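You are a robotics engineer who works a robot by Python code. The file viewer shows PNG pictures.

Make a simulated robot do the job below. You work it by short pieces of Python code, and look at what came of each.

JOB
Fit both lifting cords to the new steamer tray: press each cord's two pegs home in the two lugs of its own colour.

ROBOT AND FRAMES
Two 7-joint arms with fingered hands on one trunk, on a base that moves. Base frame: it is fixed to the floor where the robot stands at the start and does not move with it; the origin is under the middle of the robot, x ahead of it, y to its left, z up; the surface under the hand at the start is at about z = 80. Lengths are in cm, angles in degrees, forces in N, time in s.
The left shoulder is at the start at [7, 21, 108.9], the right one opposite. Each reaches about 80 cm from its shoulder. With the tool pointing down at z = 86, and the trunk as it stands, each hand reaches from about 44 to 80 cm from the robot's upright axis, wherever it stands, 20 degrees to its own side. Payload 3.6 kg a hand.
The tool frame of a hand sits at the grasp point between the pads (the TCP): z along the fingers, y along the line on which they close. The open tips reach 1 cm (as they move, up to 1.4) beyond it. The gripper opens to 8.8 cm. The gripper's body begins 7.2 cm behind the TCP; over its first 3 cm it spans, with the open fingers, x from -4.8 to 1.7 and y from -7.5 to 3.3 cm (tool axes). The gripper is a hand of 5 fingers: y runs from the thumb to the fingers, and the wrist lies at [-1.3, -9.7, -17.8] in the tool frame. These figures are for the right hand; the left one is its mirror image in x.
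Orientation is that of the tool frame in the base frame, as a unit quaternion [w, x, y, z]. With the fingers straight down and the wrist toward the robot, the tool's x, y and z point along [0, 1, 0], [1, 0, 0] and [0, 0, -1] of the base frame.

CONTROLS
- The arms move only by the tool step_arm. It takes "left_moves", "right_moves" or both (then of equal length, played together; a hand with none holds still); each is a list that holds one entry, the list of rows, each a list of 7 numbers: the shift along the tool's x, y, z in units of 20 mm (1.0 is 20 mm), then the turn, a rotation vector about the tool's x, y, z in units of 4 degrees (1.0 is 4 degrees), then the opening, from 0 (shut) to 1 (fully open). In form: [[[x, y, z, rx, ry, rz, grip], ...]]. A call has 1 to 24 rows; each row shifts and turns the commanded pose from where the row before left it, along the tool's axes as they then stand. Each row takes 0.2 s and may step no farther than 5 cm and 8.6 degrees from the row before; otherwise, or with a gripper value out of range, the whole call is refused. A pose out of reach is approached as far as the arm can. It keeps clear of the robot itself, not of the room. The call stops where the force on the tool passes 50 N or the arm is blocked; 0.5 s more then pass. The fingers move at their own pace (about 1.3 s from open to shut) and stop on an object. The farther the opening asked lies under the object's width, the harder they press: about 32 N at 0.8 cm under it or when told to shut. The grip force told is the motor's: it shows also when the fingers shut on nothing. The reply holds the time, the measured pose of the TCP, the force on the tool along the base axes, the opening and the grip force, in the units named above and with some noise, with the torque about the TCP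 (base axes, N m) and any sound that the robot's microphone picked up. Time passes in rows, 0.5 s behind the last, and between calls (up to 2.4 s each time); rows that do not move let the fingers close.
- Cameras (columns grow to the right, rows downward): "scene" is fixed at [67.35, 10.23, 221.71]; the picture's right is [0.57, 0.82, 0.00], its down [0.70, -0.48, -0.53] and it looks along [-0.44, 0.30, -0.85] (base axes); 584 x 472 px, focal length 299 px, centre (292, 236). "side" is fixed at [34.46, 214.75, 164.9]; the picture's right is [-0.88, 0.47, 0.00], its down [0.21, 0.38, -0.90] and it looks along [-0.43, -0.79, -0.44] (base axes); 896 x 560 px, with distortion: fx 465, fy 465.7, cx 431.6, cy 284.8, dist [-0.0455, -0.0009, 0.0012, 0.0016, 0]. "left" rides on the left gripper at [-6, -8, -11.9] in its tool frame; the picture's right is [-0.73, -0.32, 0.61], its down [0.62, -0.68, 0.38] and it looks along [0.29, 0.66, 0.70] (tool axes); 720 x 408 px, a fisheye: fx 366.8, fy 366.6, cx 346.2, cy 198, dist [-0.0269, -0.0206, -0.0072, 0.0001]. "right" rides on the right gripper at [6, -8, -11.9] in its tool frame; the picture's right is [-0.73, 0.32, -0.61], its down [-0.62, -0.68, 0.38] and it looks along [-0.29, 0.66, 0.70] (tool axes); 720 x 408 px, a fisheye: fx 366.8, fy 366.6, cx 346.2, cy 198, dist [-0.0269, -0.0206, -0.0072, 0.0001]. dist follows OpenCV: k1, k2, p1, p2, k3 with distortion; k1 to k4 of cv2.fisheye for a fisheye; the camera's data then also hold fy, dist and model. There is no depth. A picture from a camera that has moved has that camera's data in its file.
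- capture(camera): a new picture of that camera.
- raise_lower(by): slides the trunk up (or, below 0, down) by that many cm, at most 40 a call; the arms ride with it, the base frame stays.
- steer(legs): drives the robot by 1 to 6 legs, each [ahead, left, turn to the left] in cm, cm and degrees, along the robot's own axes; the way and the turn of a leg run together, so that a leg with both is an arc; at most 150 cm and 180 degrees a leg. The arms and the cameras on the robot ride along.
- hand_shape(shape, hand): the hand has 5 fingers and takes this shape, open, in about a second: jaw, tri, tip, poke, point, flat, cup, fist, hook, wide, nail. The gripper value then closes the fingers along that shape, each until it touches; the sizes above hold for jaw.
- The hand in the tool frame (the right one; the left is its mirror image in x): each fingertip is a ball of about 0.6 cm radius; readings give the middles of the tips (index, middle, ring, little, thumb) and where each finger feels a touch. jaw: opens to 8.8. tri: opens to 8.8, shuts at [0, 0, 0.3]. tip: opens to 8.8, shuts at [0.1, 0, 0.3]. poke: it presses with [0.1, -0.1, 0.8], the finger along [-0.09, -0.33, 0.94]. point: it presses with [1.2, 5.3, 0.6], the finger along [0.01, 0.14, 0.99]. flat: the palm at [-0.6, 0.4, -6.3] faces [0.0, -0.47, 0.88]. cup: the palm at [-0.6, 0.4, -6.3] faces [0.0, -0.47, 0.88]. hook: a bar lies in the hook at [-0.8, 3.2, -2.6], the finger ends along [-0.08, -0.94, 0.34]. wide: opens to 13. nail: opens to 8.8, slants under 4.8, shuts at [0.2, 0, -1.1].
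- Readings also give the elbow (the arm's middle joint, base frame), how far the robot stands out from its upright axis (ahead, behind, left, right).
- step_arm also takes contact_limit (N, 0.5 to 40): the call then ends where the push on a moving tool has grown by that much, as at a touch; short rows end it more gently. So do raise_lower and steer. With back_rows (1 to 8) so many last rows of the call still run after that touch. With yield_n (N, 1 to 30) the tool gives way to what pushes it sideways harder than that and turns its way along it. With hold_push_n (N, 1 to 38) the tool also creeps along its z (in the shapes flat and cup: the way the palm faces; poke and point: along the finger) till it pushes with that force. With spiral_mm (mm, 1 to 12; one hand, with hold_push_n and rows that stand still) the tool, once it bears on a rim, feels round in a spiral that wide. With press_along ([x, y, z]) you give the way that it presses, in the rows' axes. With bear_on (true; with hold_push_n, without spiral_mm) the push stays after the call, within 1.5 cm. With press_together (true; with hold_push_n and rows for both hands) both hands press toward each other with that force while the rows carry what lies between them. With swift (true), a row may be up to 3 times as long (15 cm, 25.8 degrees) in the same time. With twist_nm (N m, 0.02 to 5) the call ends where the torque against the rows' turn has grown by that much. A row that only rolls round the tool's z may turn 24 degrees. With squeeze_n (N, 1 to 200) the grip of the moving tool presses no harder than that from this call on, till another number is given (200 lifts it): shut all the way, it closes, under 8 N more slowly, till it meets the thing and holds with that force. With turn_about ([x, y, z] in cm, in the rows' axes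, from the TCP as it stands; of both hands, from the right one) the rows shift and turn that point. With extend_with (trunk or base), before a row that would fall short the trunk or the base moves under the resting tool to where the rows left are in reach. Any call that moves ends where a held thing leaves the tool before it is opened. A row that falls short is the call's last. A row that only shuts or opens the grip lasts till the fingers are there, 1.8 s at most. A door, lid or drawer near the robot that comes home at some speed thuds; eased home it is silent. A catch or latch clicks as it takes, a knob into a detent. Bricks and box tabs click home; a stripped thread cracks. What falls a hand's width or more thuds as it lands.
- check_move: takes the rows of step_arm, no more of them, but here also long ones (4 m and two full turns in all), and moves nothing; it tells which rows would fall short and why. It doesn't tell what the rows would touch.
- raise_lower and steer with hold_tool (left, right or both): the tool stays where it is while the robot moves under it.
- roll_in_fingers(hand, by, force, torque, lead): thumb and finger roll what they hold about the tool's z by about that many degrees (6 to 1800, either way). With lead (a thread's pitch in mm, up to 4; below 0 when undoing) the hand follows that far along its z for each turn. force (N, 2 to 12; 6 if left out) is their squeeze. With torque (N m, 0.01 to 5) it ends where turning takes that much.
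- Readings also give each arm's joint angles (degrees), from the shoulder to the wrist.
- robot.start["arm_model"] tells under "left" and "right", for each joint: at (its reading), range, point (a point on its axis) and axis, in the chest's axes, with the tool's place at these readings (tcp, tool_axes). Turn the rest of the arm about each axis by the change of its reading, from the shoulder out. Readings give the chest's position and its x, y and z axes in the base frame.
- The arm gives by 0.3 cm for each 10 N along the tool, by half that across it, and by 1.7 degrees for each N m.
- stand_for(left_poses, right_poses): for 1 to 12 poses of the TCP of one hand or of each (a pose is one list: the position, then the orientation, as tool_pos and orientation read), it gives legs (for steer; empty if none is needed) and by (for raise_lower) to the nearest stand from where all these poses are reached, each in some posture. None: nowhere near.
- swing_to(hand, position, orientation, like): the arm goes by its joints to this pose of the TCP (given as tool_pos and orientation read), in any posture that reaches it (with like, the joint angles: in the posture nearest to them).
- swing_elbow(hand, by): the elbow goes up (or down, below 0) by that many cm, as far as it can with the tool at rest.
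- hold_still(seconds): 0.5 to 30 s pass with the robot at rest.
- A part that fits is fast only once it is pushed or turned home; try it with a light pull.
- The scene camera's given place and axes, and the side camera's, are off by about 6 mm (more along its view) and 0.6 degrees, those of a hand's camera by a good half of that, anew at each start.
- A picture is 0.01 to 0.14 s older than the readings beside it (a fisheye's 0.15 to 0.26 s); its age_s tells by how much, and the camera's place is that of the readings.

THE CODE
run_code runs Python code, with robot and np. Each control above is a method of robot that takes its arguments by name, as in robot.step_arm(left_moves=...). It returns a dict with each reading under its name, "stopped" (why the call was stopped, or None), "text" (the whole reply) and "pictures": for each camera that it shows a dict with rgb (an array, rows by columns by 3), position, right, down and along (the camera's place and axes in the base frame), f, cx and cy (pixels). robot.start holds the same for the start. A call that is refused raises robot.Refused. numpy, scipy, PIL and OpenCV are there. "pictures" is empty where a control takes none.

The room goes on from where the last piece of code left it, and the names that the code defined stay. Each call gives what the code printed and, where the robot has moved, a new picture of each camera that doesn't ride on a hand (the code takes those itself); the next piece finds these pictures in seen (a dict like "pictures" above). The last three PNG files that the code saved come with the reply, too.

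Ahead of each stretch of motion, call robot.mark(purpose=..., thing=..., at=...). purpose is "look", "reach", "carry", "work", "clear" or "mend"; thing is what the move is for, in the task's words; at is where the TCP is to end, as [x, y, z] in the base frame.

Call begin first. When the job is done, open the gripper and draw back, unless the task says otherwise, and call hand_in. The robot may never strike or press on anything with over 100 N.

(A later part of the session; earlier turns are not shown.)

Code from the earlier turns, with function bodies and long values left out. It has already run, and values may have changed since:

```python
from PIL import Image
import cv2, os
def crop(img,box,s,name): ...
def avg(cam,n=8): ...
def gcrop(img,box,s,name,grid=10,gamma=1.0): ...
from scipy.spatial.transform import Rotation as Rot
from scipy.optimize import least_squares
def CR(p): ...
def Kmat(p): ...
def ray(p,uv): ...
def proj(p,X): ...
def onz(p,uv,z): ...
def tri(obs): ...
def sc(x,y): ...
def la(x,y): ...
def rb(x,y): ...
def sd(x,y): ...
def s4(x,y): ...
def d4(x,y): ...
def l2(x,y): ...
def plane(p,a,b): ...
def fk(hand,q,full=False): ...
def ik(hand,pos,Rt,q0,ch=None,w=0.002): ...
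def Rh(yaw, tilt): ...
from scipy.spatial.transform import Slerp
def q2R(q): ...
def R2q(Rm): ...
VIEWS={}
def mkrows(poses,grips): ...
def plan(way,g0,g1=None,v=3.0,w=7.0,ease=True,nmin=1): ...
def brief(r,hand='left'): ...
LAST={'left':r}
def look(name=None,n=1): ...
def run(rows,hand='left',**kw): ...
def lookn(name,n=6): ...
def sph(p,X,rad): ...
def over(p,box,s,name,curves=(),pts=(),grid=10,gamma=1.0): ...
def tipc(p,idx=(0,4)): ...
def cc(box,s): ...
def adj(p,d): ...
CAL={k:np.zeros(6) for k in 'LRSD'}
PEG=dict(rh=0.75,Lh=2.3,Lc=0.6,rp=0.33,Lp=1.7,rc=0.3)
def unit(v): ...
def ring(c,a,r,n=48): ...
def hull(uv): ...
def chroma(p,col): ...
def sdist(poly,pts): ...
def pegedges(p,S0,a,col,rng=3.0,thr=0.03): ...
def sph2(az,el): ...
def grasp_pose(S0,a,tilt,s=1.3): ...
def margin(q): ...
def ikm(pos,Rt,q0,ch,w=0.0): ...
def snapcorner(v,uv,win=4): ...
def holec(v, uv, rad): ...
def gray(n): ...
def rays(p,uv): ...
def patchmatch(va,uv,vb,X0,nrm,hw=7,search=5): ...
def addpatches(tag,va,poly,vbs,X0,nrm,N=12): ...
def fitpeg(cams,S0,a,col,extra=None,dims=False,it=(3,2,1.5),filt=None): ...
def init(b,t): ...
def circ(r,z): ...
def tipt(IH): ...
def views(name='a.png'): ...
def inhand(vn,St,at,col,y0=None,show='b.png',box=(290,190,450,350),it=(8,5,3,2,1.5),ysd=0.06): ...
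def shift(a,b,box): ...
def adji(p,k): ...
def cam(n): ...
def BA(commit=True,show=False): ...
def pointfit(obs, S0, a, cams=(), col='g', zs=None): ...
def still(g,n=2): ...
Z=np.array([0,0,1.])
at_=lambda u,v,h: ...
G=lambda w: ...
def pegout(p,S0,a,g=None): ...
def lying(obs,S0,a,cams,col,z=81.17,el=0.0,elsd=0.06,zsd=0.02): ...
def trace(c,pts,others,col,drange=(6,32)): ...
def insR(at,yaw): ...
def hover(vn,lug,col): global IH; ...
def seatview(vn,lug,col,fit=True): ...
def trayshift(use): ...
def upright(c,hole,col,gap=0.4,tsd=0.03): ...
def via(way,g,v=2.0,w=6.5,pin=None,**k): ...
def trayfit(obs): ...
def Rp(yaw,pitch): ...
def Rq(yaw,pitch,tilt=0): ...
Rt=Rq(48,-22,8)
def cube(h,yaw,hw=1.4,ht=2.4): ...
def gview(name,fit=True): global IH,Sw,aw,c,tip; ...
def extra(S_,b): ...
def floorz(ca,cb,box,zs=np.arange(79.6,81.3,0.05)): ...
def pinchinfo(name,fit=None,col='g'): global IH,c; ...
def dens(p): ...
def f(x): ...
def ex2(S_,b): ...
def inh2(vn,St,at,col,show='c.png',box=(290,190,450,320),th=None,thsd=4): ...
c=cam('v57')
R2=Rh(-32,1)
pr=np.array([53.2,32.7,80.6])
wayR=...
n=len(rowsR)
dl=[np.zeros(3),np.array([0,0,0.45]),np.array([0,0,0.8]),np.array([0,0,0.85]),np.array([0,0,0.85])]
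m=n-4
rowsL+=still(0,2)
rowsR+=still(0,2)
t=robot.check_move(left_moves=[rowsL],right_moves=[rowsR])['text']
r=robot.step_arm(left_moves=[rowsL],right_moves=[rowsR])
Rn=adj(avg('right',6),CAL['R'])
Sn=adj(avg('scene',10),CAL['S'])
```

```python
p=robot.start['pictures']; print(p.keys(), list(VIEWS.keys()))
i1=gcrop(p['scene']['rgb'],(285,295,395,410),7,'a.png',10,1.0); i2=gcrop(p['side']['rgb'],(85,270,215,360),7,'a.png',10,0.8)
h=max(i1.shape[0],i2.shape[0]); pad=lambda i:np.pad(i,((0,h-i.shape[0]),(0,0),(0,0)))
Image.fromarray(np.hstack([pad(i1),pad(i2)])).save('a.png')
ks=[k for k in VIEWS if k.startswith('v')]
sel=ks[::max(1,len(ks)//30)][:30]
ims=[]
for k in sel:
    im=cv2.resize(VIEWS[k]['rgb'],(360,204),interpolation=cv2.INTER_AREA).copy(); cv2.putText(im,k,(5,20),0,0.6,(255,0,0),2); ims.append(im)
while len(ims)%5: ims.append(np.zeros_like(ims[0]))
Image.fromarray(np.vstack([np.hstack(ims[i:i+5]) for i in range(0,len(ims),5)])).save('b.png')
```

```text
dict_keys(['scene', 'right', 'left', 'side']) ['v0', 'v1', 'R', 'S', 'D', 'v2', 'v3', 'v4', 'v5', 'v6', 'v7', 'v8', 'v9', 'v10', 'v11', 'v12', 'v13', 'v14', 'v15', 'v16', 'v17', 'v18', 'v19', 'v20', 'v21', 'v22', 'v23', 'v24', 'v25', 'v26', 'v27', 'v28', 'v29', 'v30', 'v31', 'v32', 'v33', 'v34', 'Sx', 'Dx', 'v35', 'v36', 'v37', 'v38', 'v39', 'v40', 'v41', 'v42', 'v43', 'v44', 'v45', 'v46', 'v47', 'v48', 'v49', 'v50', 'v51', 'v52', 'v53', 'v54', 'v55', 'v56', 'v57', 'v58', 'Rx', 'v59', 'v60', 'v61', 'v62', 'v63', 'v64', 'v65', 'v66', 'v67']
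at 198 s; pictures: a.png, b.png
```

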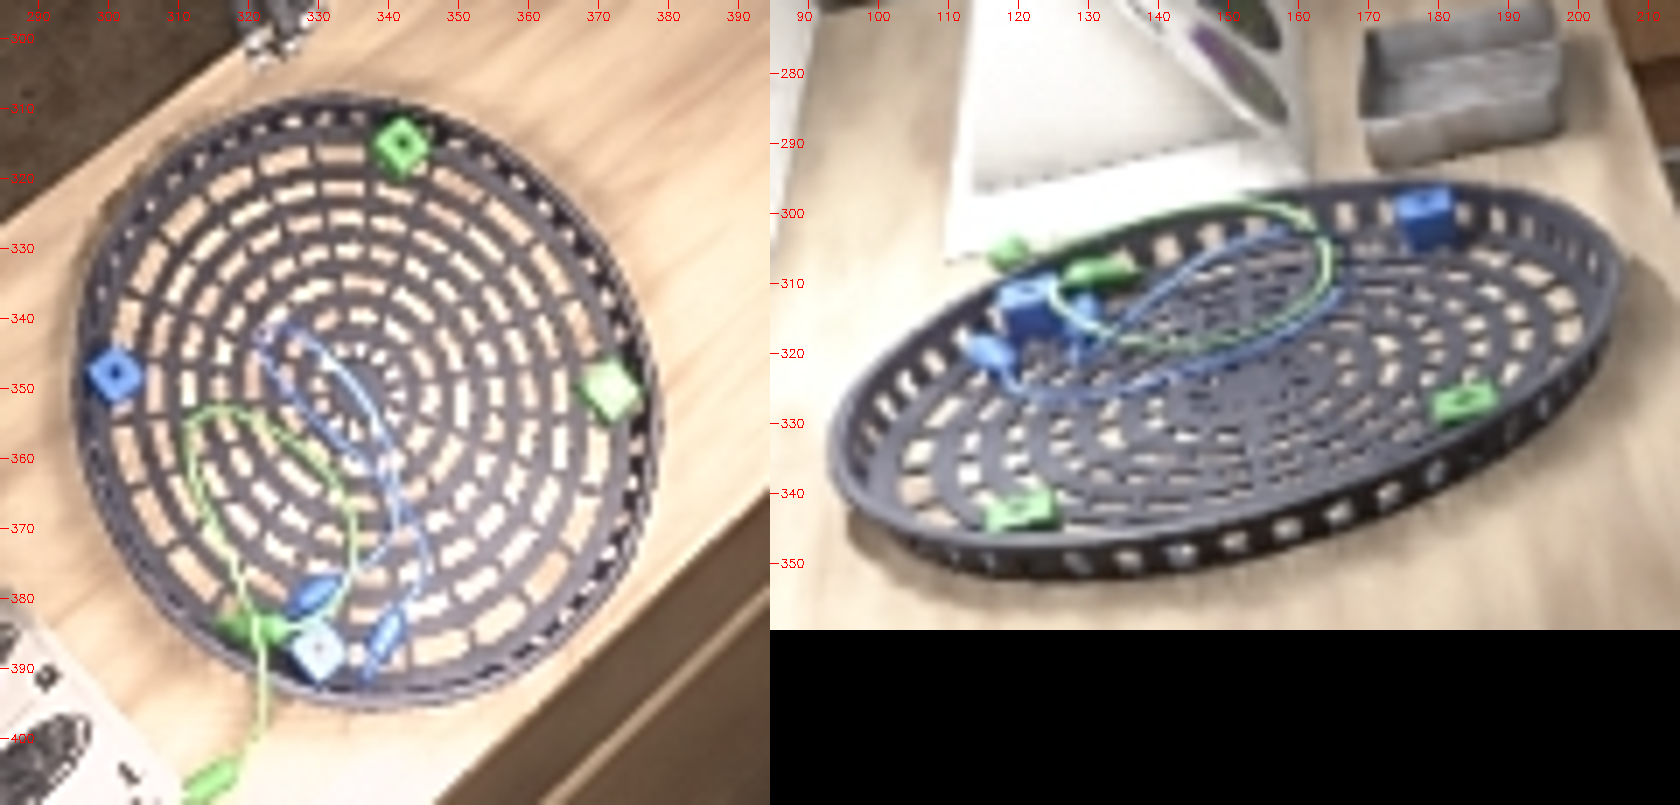

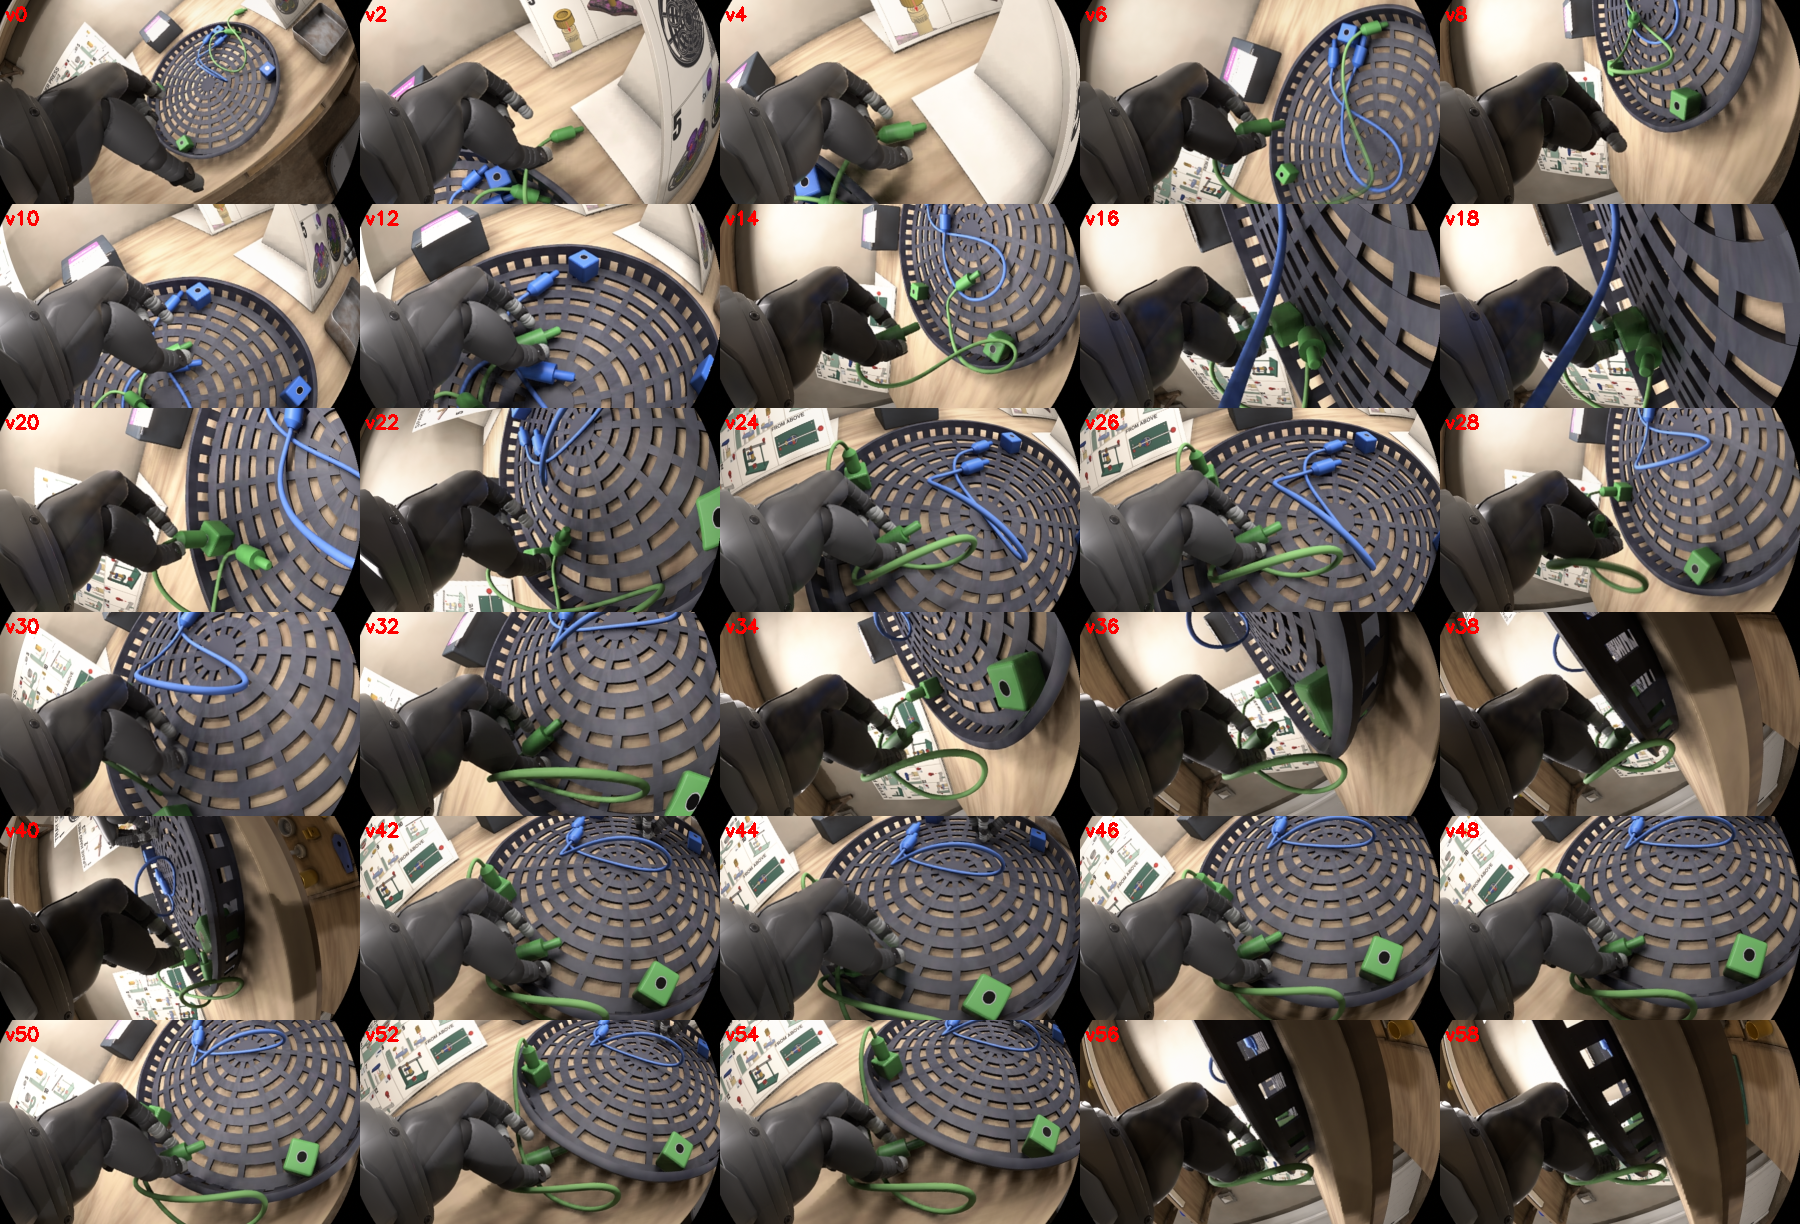

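```python
from scipy.interpolate import BSpline, splprep, splev
cL=cam('v67')
UL=np.array([(297,89),(299,96),(305,101),(315,103.5),(330,103.5),(350,102),(370,100),(385,96),(398,90),(404,83),(400,76),(390,73),(375,72.5),(355,74.5),(335,79),(315,85.5),(300,92.5),(288,102),(280,113),(278.5,124),(281,127),(287,119),(293,105)],float)
UR=np.array([(274,82),(265,79),(250,74),(235,70.5),(222,67),(211,62),(203,55),(198,46),(196.5,36),(199,26),(205,18),(213,14.5),(221,14),(229,16.5),(236,23),(244,34),(252,47),(259,60),(266,72),(272,80)],float)
US=np.array([(350,365.5),(349.5,362),(346,357),(341,351.5),(336,346.5),(331.5,341.5),(330,337.5),(331,334.5),(334,333.3),(339,335),(345,338.5),(350,343.5),(353.5,349),(354.7,355),(354,361),(352,365)],float)
Sb1,ab1=lying([],*init(onz(cL,(297,88),81.25),onz(cL,(310,53),81.25)),[cL,Rn],'b',z=81.25,elsd=0.1,zsd=0.15)
Sb2,ab2=lying([],*init(onz(cL,(302.5,58),81.25),onz(cL,(314.5,29),81.25)),[cL,Rn],'b',z=81.25,elsd=0.1,zsd=0.15)
for nm,S_,a_ in(('b1',Sb1,ab1),('b2',Sb2,ab2)): print(nm,S_,a_,'yaw',np.degrees(np.arctan2(a_[0],-a_[1])))
i1=over(cL,(270,10,340,110),9,'a.png',pegout(cL,Sb1,ab1)+pegout(cL,Sb2,ab2),gamma=0.8)
i2=over(Rn,(260,50,340,150),9,'a.png',pegout(Rn,Sb1,ab1)+pegout(Rn,Sb2,ab2),gamma=0.8)
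i3=over(Sn,(330,355,360,395),22,'a.png',pegout(Sn,Sb1,ab1)+pegout(Sn,Sb2,ab2))
h=max(i.shape[0] for i in(i1,i2,i3)); Image.fromarray(np.hstack([pad(i) for i in(i1,i2,i3)])).save('a.png')
```

```text
fit S [65.38 40.39 81.38] a [ 0.25 -0.97 -0.02] med res 0.51 93 
fit S [67.62 36.81 81.29] a [ 0.27 -0.96 -0.04] med res 0.53 94 
b1 [65.38 40.39 81.38] [ 0.25 -0.97 -0.02] yaw 14.435544753376126
b2 [67.62 36.81 81.29] [ 0.27 -0.96 -0.04] yaw 15.568913172847408
at 198 s; pictures: none, as the robot has not moved
```

```python
Lb=PEG['Lh']+PEG['Lc']
B1=Sb1-ab1*Lb; B2=Sb2-ab2*Lb
zz=np.array([81.4,81.3,81.2,81.2,81.3,82,83.5,85,85.5,85,84,83,82,81.3,81,80.9])
P0=np.array([B1]+[onz(Sn,u,z) for u,z in zip(US[1:],zz[1:])]+[(onz(Sn,US[-1],80.9)+B2)/2,B2])
def spl(C,n=300):
    k=3; m=len(C); t=np.r_[[0]*k,np.linspace(0,1,m-k+1),[1]*k]; return BSpline(t,C,k)(np.linspace(0,1,n))
d=np.r_[0,np.cumsum(np.linalg.norm(np.diff(P0,axis=0),axis=1))]
M=13; C0_=np.array([np.interp(np.linspace(0,d[-1],M),d,P0[:,j]) for j in range(3)]).T
def fcur(x):
    C=np.vstack([B1,B1-ab1*1.0,x.reshape(-1,3),B2-ab2*1.0,B2]); X=spl(C); o=[]
    for p,U,w,rg in((cL,UL,1,(0,1)),(Rn,UR,1,(0,1)),(Sn,US,2,(0,1))):
        Q=proj(p,X); D=np.linalg.norm(U[:,None]-Q[None],axis=2)
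        D=D+ (np.abs(np.linspace(0,0.88,len(U))[:,None]-np.linspace(0,1,len(X))[None])>0.25)*100
        j=np.clip(D.argmin(1),1,len(X)-2); t=Q[j+1]-Q[j-1]; t/=np.linalg.norm(t,axis=1)[:,None]
        e=U-Q[j]; o.append(w*(e[:,0]*t[:,1]-e[:,1]*t[:,0])); o.append(0.2*w*(e*t).sum(1))
    o.append(0.5*np.diff(C[1:-1],3,axis=0).ravel()); o.append(5*np.minimum(X[::10,2]-80.67,0))
    return np.concatenate(o)
s=least_squares(fcur,C0_[1:-1].ravel(),loss='soft_l1'); Cb=np.vstack([B1,B1-ab1,s.x.reshape(-1,3),B2-ab2,B2]); XB=spl(Cb)
dd=np.r_[0,np.cumsum(np.linalg.norm(np.diff(XB,axis=0),axis=1))]; print('len',dd[-1],'cost',s.cost)
XBu=np.array([np.interp(np.linspace(0,dd[-1],25),dd,XB[:,j]) for j in range(3)]).T; print(XBu.round(1))
over(cL,(265,10,420,140),7,'b.png',pegout(cL,Sb1,ab1)+pegout(cL,Sb2,ab2)+[proj(cL,XB)],gamma=0.8)
over(Rn,(185,0,345,150),7,'c.png',pegout(Rn,Sb1,ab1)+pegout(Rn,Sb2,ab2)+[proj(Rn,XB)],gamma=0.8)
_=over(Sn,(320,325,365,400),14,'a.png',pegout(Sn,Sb1,ab1)+pegout(Sn,Sb2,ab2)+[proj(Sn,XB)],grid=5)
```

```text
len 43.842168837343586 cost 12.948336033668351
[[64.6 43.3 81.4]
 [63.4 44.4 81.1]
 [61.6 44.5 80.7]
 [59.8 44.4 80.6]
 [58.  44.2 80.6]
 [56.2 44.  80.6]
 [54.4 43.7 80.8]
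 [52.6 43.5 81.2]
 [51.  43.4 82.2]
 [50.  43.7 83.6]
 [49.8 44.5 85.2]
 [50.8 45.5 86.3]
 [52.2 46.4 86.9]
 [53.9 47.1 87. ]
 [55.6 47.7 86.6]
 [57.1 48.2 85.8]
 [58.6 48.6 84.8]
 [60.1 48.6 83.8]
 [61.6 48.3 82.8]
 [63.  47.6 81.9]
 [64.1 46.3 81.1]
 [64.9 44.7 80.8]
 [65.6 43.1 80.9]
 [66.3 41.4 81.2]
 [66.8 39.7 81.4]]
at 198 s; pictures: b.png, c.png, a.png
```

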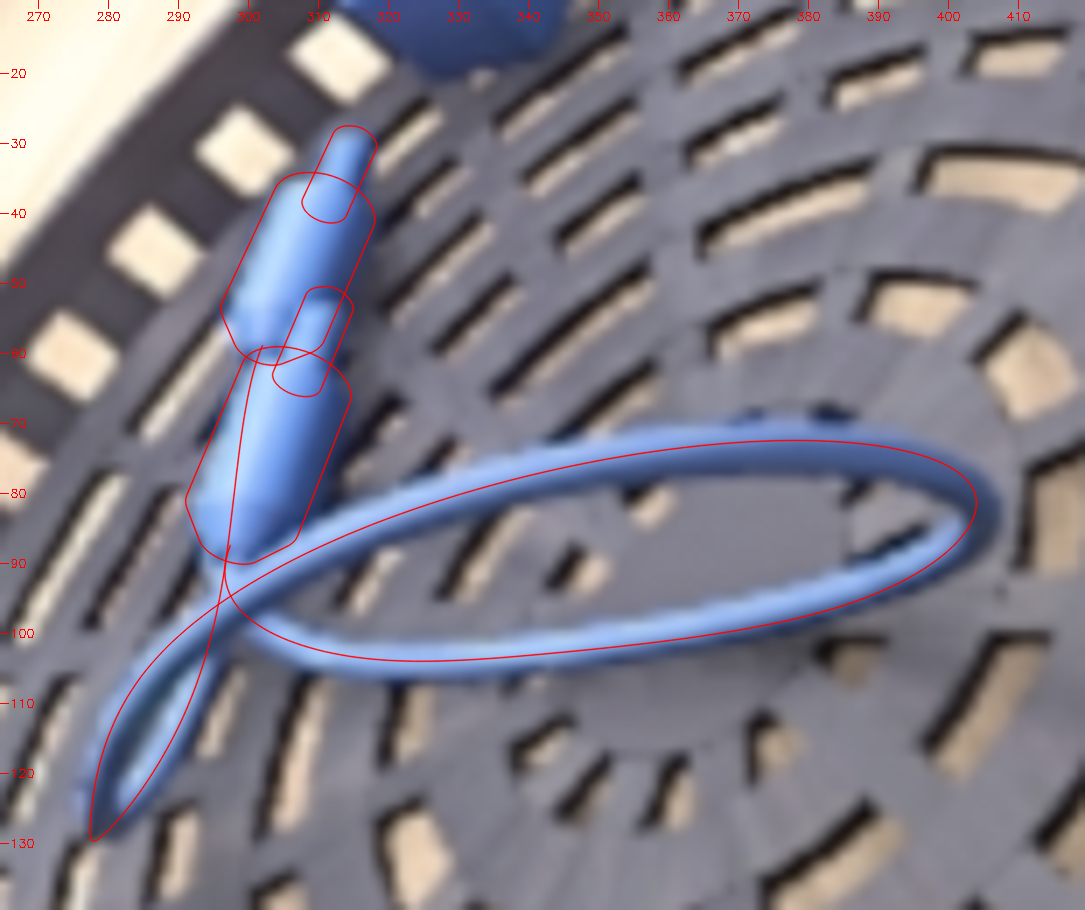

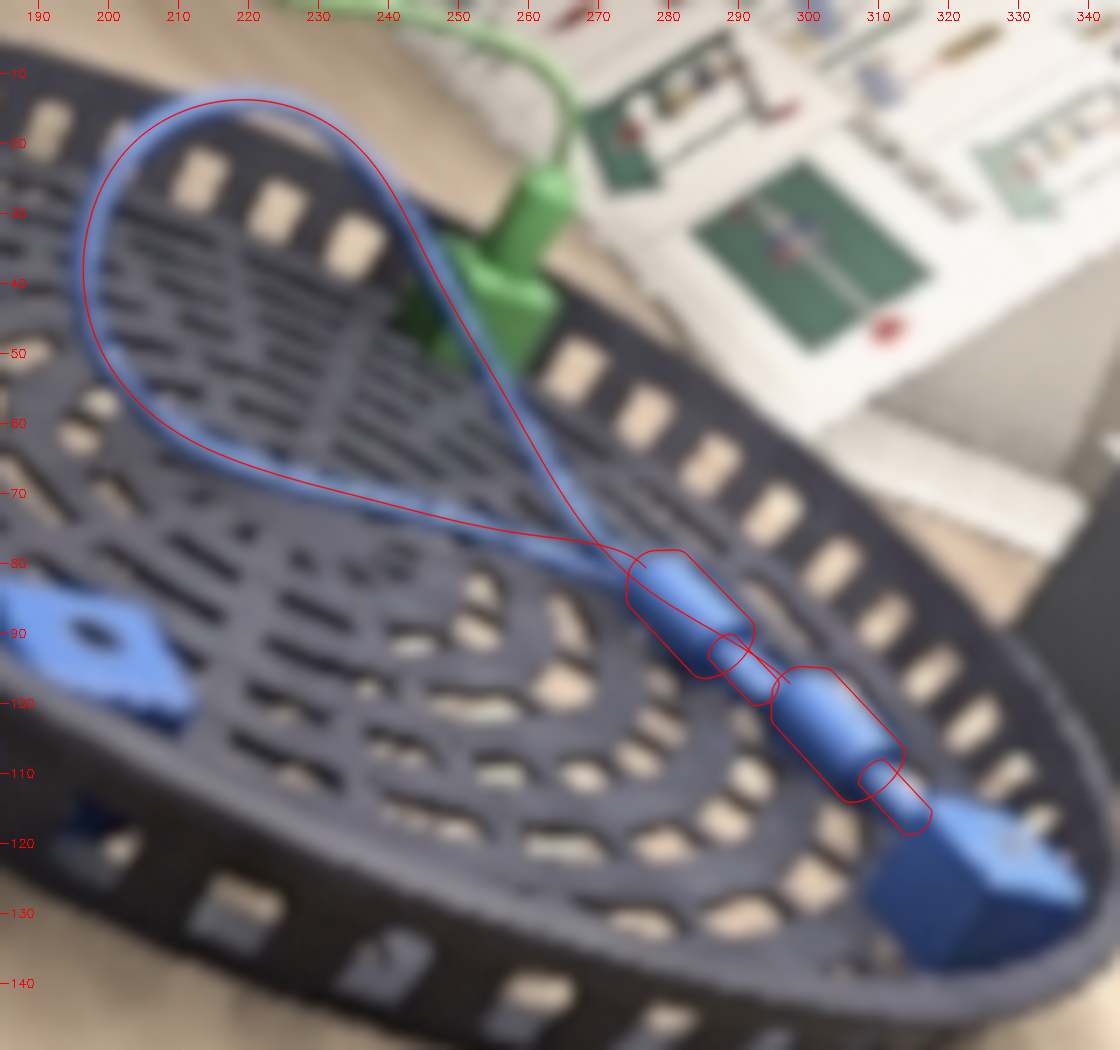

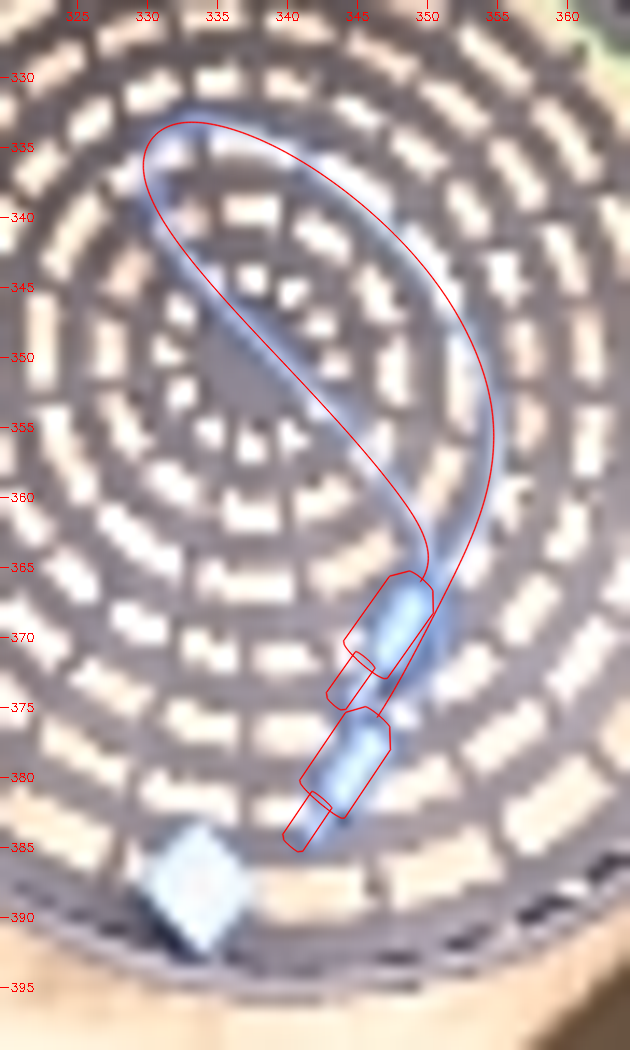

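```python
from scipy.optimize import minimize
def frame(a):  # peg frame: columns p (pinch axis), a (pin), n (up when lying)
    yaw=np.arctan2(a[0],-a[1]); p=np.array([np.cos(yaw),np.sin(yaw),0]); return np.array([p,a,np.cross(p,a)]).T
def upframe(yaw):
    p=np.array([np.cos(np.radians(yaw)),np.sin(np.radians(yaw)),0]); a=-Z; return np.array([p,a,np.cross(p,a)]).T
class Rod:
    def __init__(s,X,F0,F1,EI=20,mp=0.06,mc=0.07):
        s.X=X; s.F0=F0; s.F1=F1; s.E=np.diff(X,axis=0); s.l=np.linalg.norm(s.E,axis=1).mean(); s.k=EI/s.l; s.n=len(s.E); s.mp=mp; s.mc=mc
        s.E=np.vstack([s.E,F1[:,1]*1.5,F1[:,1]*3.0])
    def fk(s,q,B,F):
        R=F@s.F0.T; Rs=Rot.from_rotvec(q.reshape(-1,3)).as_matrix(); P=[B]; RR=[]
        for i in range(s.n+1):
            R=R@Rs[i]; RR.append(R); P.append(P[-1]+R@s.E[i])
        P.append(P[-1]+R@s.E[-1]); return np.array(P),np.array(RR)
    def solve(s,q,B,F,tgt=None,obst=None):
        def f(q):
            P,RR=s.fk(q,B,F); Fo=np.zeros_like(P); E=0.5*s.k*q@q
            m=np.r_[np.full(s.n+1,s.mc/s.n),s.mp,0]; E+=m@P[:,2]; Fo[:,2]+=m
            fl=np.r_[np.full(s.n+1,80.67),81.25,80.8]; d=np.minimum(P[:,2]-fl,0); E+=0.5*3*d@d; Fo[:,2]+=3*d
            if obst:
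                for cc,rr in obst:
                    v=P[2:]-cc; n=np.linalg.norm(v,axis=1); d=np.minimum(n-rr,0); E+=1.5*d@d; Fo[2:]+=3*d[:,None]*v/n[:,None]
            T=np.zeros(3)
            if tgt is not None:
                e=P[s.n]-tgt[0]; E+=0.5*5*e@e; Fo[s.n]+=5*e; s.force=5*e
                w=Rot.from_matrix(RR[-1]@s.F1@tgt[1].T).as_rotvec(); E+=0.5*100*w@w; T=100*w; s.torque=T
            g=s.k*q.reshape(-1,3).copy(); Fs=np.cumsum(Fo[::-1],0)[::-1]; Ms=np.cumsum(np.cross(P,Fo)[::-1],0)[::-1]
            Q=q.reshape(-1,3)
            for i in range(s.n+1):
                M=Ms[i+1]-np.cross(P[i],Fs[i+1])+T; Ml=RR[i].T@M; w=Q[i]
                g[i]+=Ml+0.5*np.cross(w,Ml)+np.cross(w,np.cross(w,Ml))/6
            return E,g.ravel()
        r=minimize(f,q,jac=True,method='L-BFGS-B',options=dict(maxiter=1500,ftol=1e-11)); return r.x
F1_=frame(ab1); F2_=frame(ab2)
BN=np.array([47.63,30.4,82.84]); BF=np.array([67.45,32.08,82.84])
import matplotlib; matplotlib.use('Agg')
```

```text
Traceback (most recent call last):
  File "code149", line 36, in <module>
    import matplotlib; matplotlib.use('Agg')
    ^^^^^^^^^^^^^^^^^
ModuleNotFoundError: No module named 'matplotlib'
at 198 s; pictures: none, as the robot has not moved
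```

```python
def draw(Ps,name,cols=None):
    im=np.full((600,1500,3),255,np.uint8); sc=12
    f=[lambda P:np.c_[(P[:,0]-32)*sc,600-(P[:,1]-15)*sc],lambda P:np.c_[550+(P[:,0]-32)*sc*0.9,280-(P[:,2]-79)*sc*0.9],lambda P:np.c_[550+(P[:,1]-15)*sc*0.9,580-(P[:,2]-79)*sc*0.9]]
    t=np.linspace(0,2*np.pi,60); rim=np.c_[56.5+18.4*np.cos(t),43.4+18.4*np.sin(t),83+0*t]
    cs=cols or [(255,0,0),(0,160,0),(0,0,255),(200,120,0),(160,0,160),(0,160,160)]
    for g in f:
        cv2.polylines(im,[g(rim).astype(np.int32)],False,(150,150,150),1)
        for L in(BN,BF): cv2.circle(im,tuple(g(L[None])[0].astype(int)),8,(0,0,0),1)
        for P,c_ in zip(Ps,cs):
            cv2.polylines(im,[g(P).astype(np.int32)],False,c_,2,cv2.LINE_AA); cv2.polylines(im,[g(P[-3:]).astype(np.int32)],False,c_,8,cv2.LINE_AA)
    Image.fromarray(im).save(name); return im
def carry(rod,B0,F0,B1_,F1,n=6,q=None,lift=4):
    q=np.zeros(3*(rod.n+1)) if q is None else q; sl=Slerp([0,1],Rot.from_matrix([F0,F1]))
    for u in np.linspace(0,1,n)[1:]:
        B=B0+(B1_-B0)*u+Z*lift*np.sin(np.pi*u); q=rod.solve(q,B,sl(u).as_matrix())
    return q
ims=[]
for order in('b1','b2'):
    Ps=[]
    for EI in(5,12,30):
        rod=Rod(XBu,F1_,F2_,EI) if order=='b1' else Rod(XBu[::-1],F2_,F1_,EI)
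        L=BN if order=='b1' else BF; L2=BF if order=='b1' else BN
        Bt=L+Z*Lb; Ft=upframe(-26)
        q=carry(rod,rod.X[0],rod.F0,Bt,Ft); P,RR=rod.fk(q,Bt,Ft); Ps.append(P)
        Fe=RR[-1]@rod.F1; print(order,EI,'free peg back',P[-3].round(1),'axis',Fe[:,1].round(2),'p',Fe[:,0].round(2))
        sl=Slerp([0,1],Rot.from_matrix([Fe,upframe(-26)]))
        for u in np.linspace(0,1,6)[1:]: q=rod.solve(q,Bt,Ft,tgt=(P[-3]+(L2+Z*(Lb+2)-P[-3])*u,sl(u).as_matrix()))
        print('   both: force',rod.force.round(3),'torque',rod.torque.round(2)); Ps.append(rod.fk(q,Bt,Ft)[0])
    draw(Ps,'a.png' if order=='b1' else 'b.png')
```

```text
b1 5 free peg back [47.9 24.3 81.5] axis [-0.   -0.99 -0.15] p [ 0.99 -0.03  0.15]
   both: force [-0.1   0.01 -0.07] torque [-0.16 -0.53  0.05]
b1 12 free peg back [50.8 33.9 83. ] axis [ 0.43  0.75 -0.49] p [ 0.85 -0.52 -0.05]
   both: force [-0.25  0.02 -0.05] torque [-0.22 -1.2   0.17]
b1 30 free peg back [51.1 30.  84.8] axis [ 0.44  0.05 -0.9 ] p [ 0.81 -0.45  0.38]
   both: force [-0.61  0.03  0.02] torque [-0.44 -2.86  0.44]
b2 5 free peg back [67.4 33.5 82.1] axis [ 0.22 -0.93 -0.29] p [0.97 0.17 0.17]
   both: force [ 0.1  -0.03 -0.14] torque [-0.21  0.92 -0.69]
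b2 12 free peg back [66.5 32.3 85.1] axis [ 0.11 -0.24 -0.96] p [ 0.92 -0.35  0.19]
   both: force [ 0.24 -0.03 -0.2 ] torque [-0.19  2.47 -1.16]
b2 30 free peg back [65.  32.7 85.2] axis [-0.17 -0.01 -0.98] p [ 0.89 -0.42 -0.15]
   both: force [ 0.59 -0.06 -0.36] torque [-0.23  6.19 -2.5 ]
at 198 s; pictures: a.png, b.png
```

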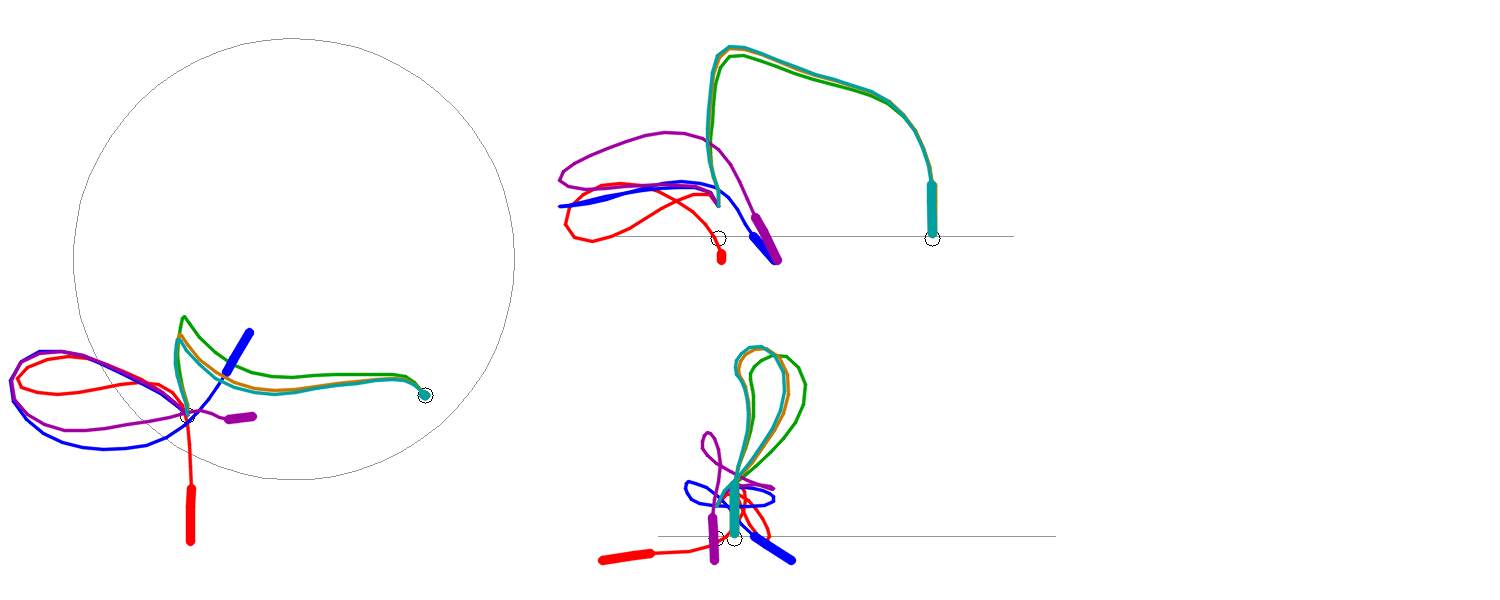

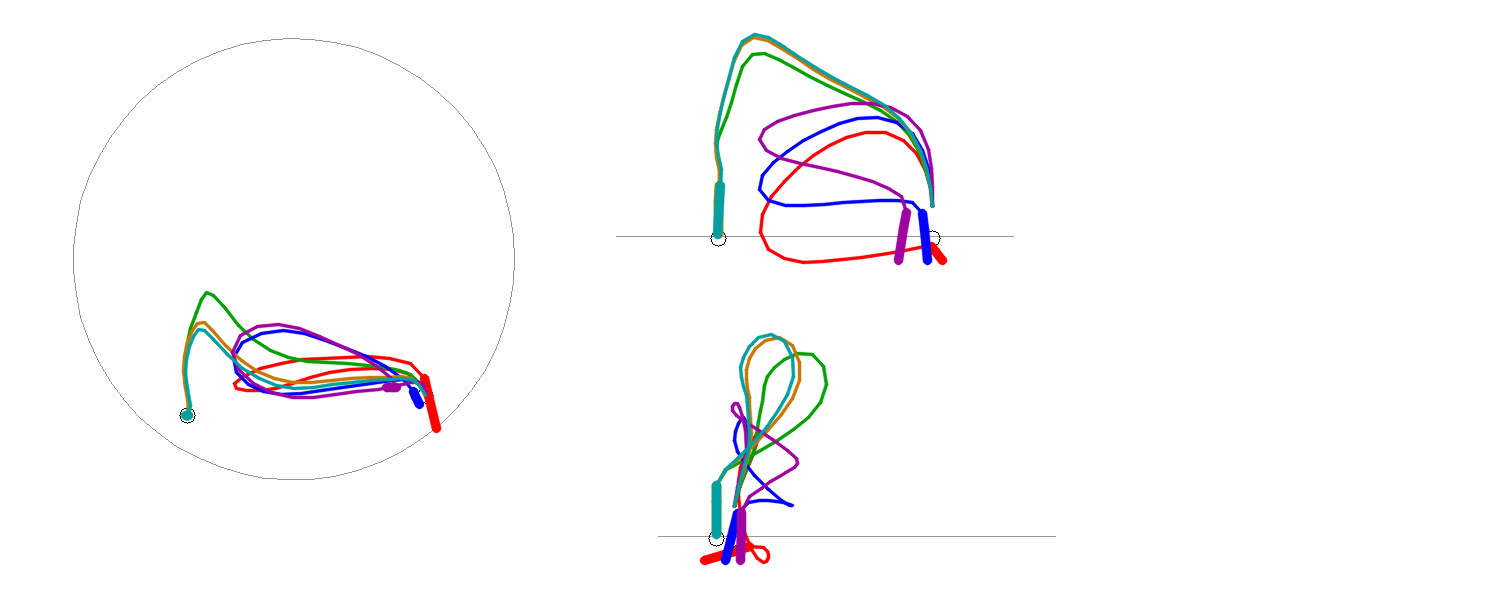

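```python
Ps=[]
for EI,yw in((6,-26),(6,-50),(6,-75),(15,-50)):
    rod=Rod(XBu[::-1],F2_,F1_,EI); q=np.zeros(3*(rod.n+1)); Bt=BF+Z*Lb; Ft=upframe(yw); sl=Slerp([0,1],Rot.from_matrix([F2_,Ft]))
    for u in np.linspace(0,1,7)[1:]: q=rod.solve(q,B2+(Bt-B2)*u+Z*3*np.sin(np.pi*u),sl(u).as_matrix(),tgt=(B1,F1_))
    print('b2 first',EI,yw,rod.force.round(3),rod.torque.round(2)); Ps.append(rod.fk(q,Bt,Ft)[0])
_=draw(Ps,'a.png')
Ps=[]
for EI,tg,yw in((6,B2,15),(6,np.array([60,37,81.3]),40),(6,np.array([55,35,81.3]),60),(6,np.array([52,34,81.3]),60)):
    rod=Rod(XBu,F1_,F2_,EI); q=np.zeros(3*(rod.n+1)); Bt=BN+Z*Lb; Ft=upframe(-30); sl=Slerp([0,1],Rot.from_matrix([F1_,Ft]))
    for u in np.linspace(0,1,7)[1:]:
        y_=np.radians(15+(yw-15)*u); q=rod.solve(q,B1+(Bt-B1)*u+Z*3*np.sin(np.pi*u),sl(u).as_matrix(),tgt=(B2+(tg-B2)*u,frame(np.array([np.sin(y_),-np.cos(y_),0]))))
    print('b1 first',EI,tg,rod.force.round(3),rod.torque.round(2)); Ps.append(rod.fk(q,Bt,Ft)[0])
_=draw(Ps,'b.png')
```

```text
b2 first 6 -26 [ 0.03 -0.04 -0.06] [0.35 0.1  0.34]
b2 first 6 -50 [ 0.04 -0.03 -0.06] [0.35 0.09 0.29]
b2 first 6 -75 [ 0.05 -0.02 -0.07] [0.34 0.09 0.22]
b2 first 15 -50 [ 0.08 -0.08 -0.02] [0.75 0.57 0.55]
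b1 first 6 [66.83 39.66 81.41] [-0.1  -0.02 -0.04] [0.16 0.05 0.53]
b1 first 6 [60.  37.  81.3] [-0.08  0.01 -0.05] [0.18 0.1  0.1 ]
b1 first 6 [55.  35.  81.3] [-0.05 -0.   -0.05] [ 0.24  0.2  -0.07]
b1 first 6 [52.  34.  81.3] [ 0.    0.01 -0.06] [ 0.21  0.26 -0.18]
at 198 s; pictures: a.png, b.png
```

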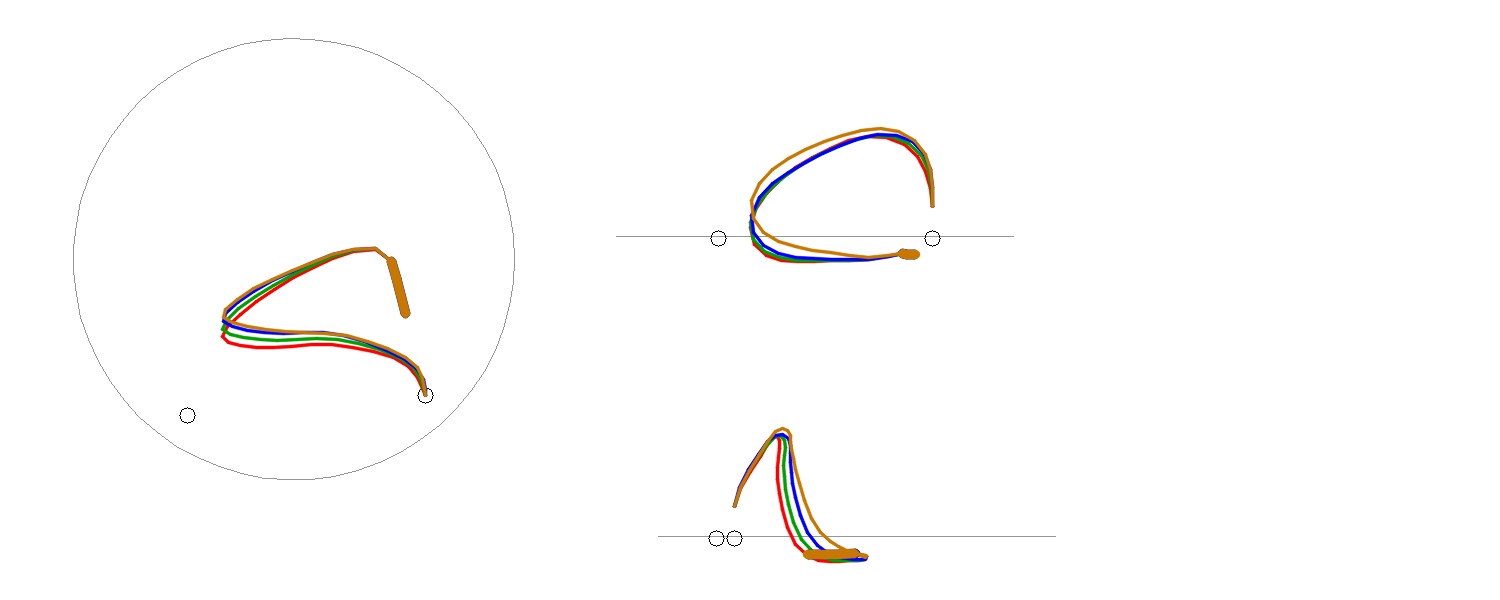

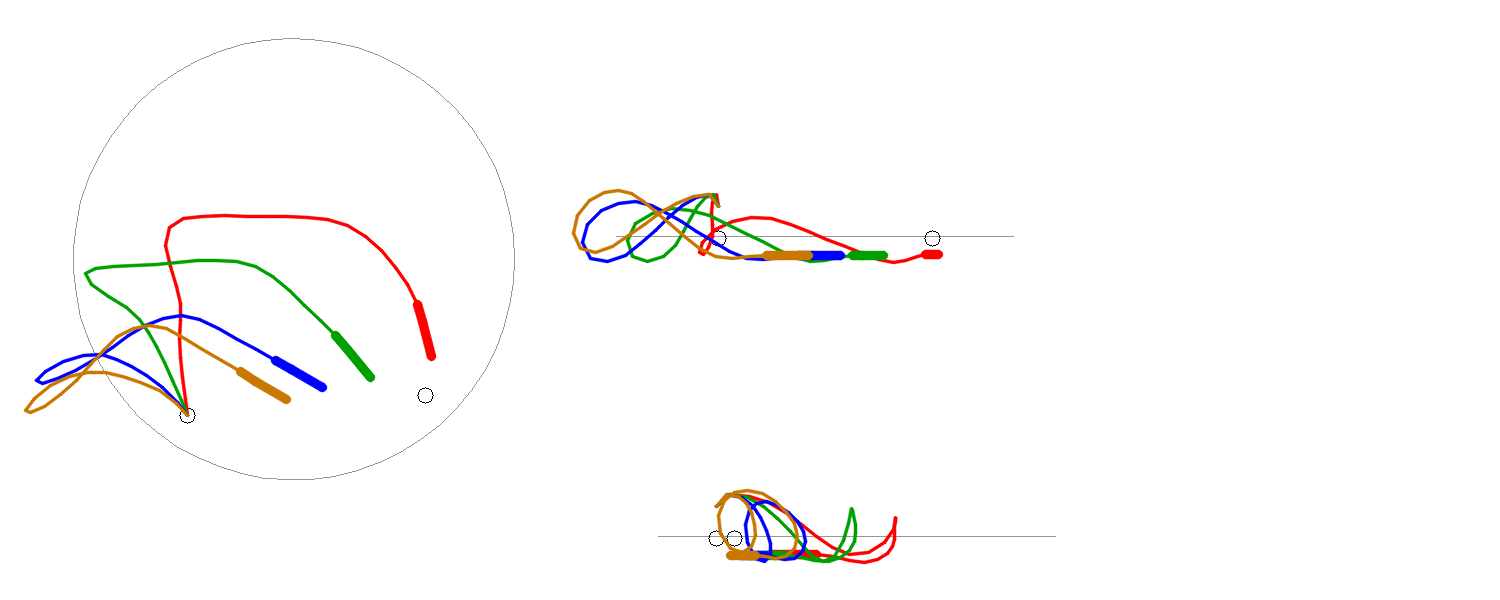

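```python
pcur=np.array([45.7,54.8,85.55])   # commanded pinch, about
Rg=Rh(14.5,-25); gp=np.array([65.0,41.65,81.25])
rows0=mkrows([(np.zeros(3),R2),(0.4*Z,R2),(0.8*Z,R2)],[G(1.6),G(2.6)])
way=[(pcur+0.8*Z,R2),(np.array([45.0,53.3,88.3]),Rh(-32,3)),(np.array([46.5,50.0,91.5]),Rh(-26,0)),(np.array([56,44.5,92.0]),Rh(-3,-14)),(np.array([63.8,41.8,88.0]),Rh(12,-24)),(gp+3.4*Z,Rg)]
rows1,poses=via(way,G(2.8),v=2.6,w=6.5)
rows=rows0+rows1+still(G(2.8),2)
t=robot.check_move(left_moves=[rows])['text']; print(len(rows),t[:500])
```

```text
19 every row is in reach
left fingertips at the last pose, as now bent (base frame): [[65.9, 41.8, 84.6], [63.9, 44.0, 88.6], [63.4, 45.5, 88.5], [63.0, 46.5, 88.6], [63.9, 41.4, 84.7]]
at 198 s; pictures: scene, side
```

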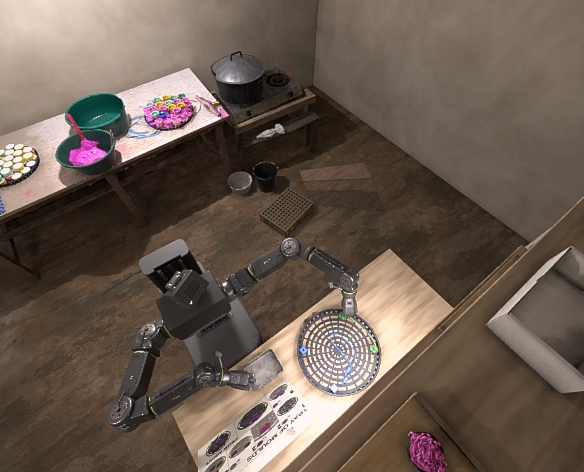

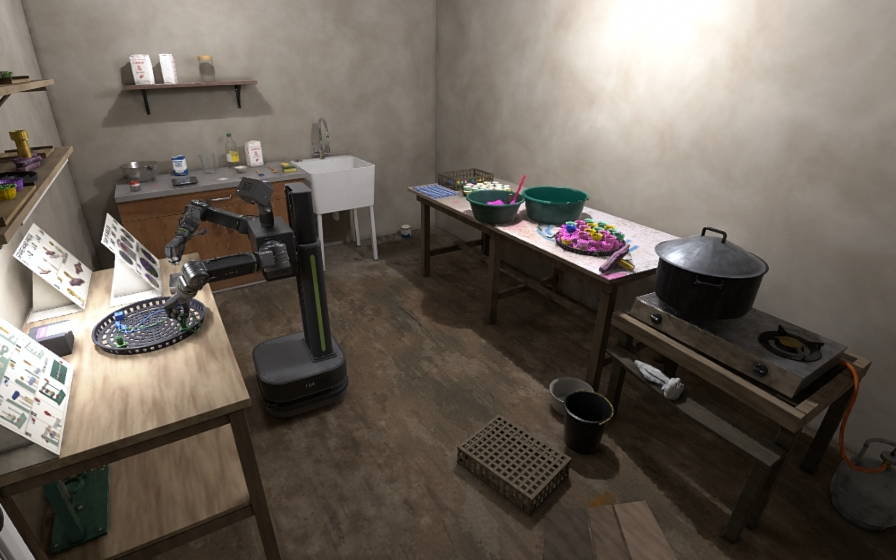

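```python
robot.mark(purpose='clear',thing='green cord',at=[46.5,50,91.8])
rows1,poses=via(way[:3],G(2.8),v=2.0,w=6.5)
r=run(rows0+rows1+still(G(2.8),1))
lookn('v68'); Image.fromarray(VIEWS['v68']['rgb']).resize((1440,816),Image.LANCZOS).save('b.png')
Sn,Dn=views('a.png')
Rn=adj(avg('right',4),CAL['R']); _=over(Rn,(100,0,360,150),5,'c.png',gamma=0.8)
```

```text
{'stopped': None, 'clock': 200.6, 'tool_pos': [46.41, 49.72, 91.7], 'orientation': [-0.001, 0.848, 0.53, 0.002], 'ft_force': [0.5, 0.2, 0.6], 'ft_torque': [-0.04, 0.0, -0.02], 'gripper_width': 2.89, 'finger_force': 0.0, 'fingertips': [[0.08, 2.03, 0.4], [0.75, -0.3, -3.95], [2.12, -0.63, -4.61], [3.04, -0.7, -5.2], [-0.03, -2.05, 0.19]], 'joint angles': [-0.9, 118.9, 3.6, 77.4, 139.7, -67.9, -38.3], 'elbow': [10.11, 48.01, 104.15], "left joints allow a turn about the tool's z of": [20.0, -110.0]}
  >> left joints allow a turn about the tool's z of: [20.0, -110.0]
at 201 s; pictures: scene, side, b.png, a.png, c.png
```

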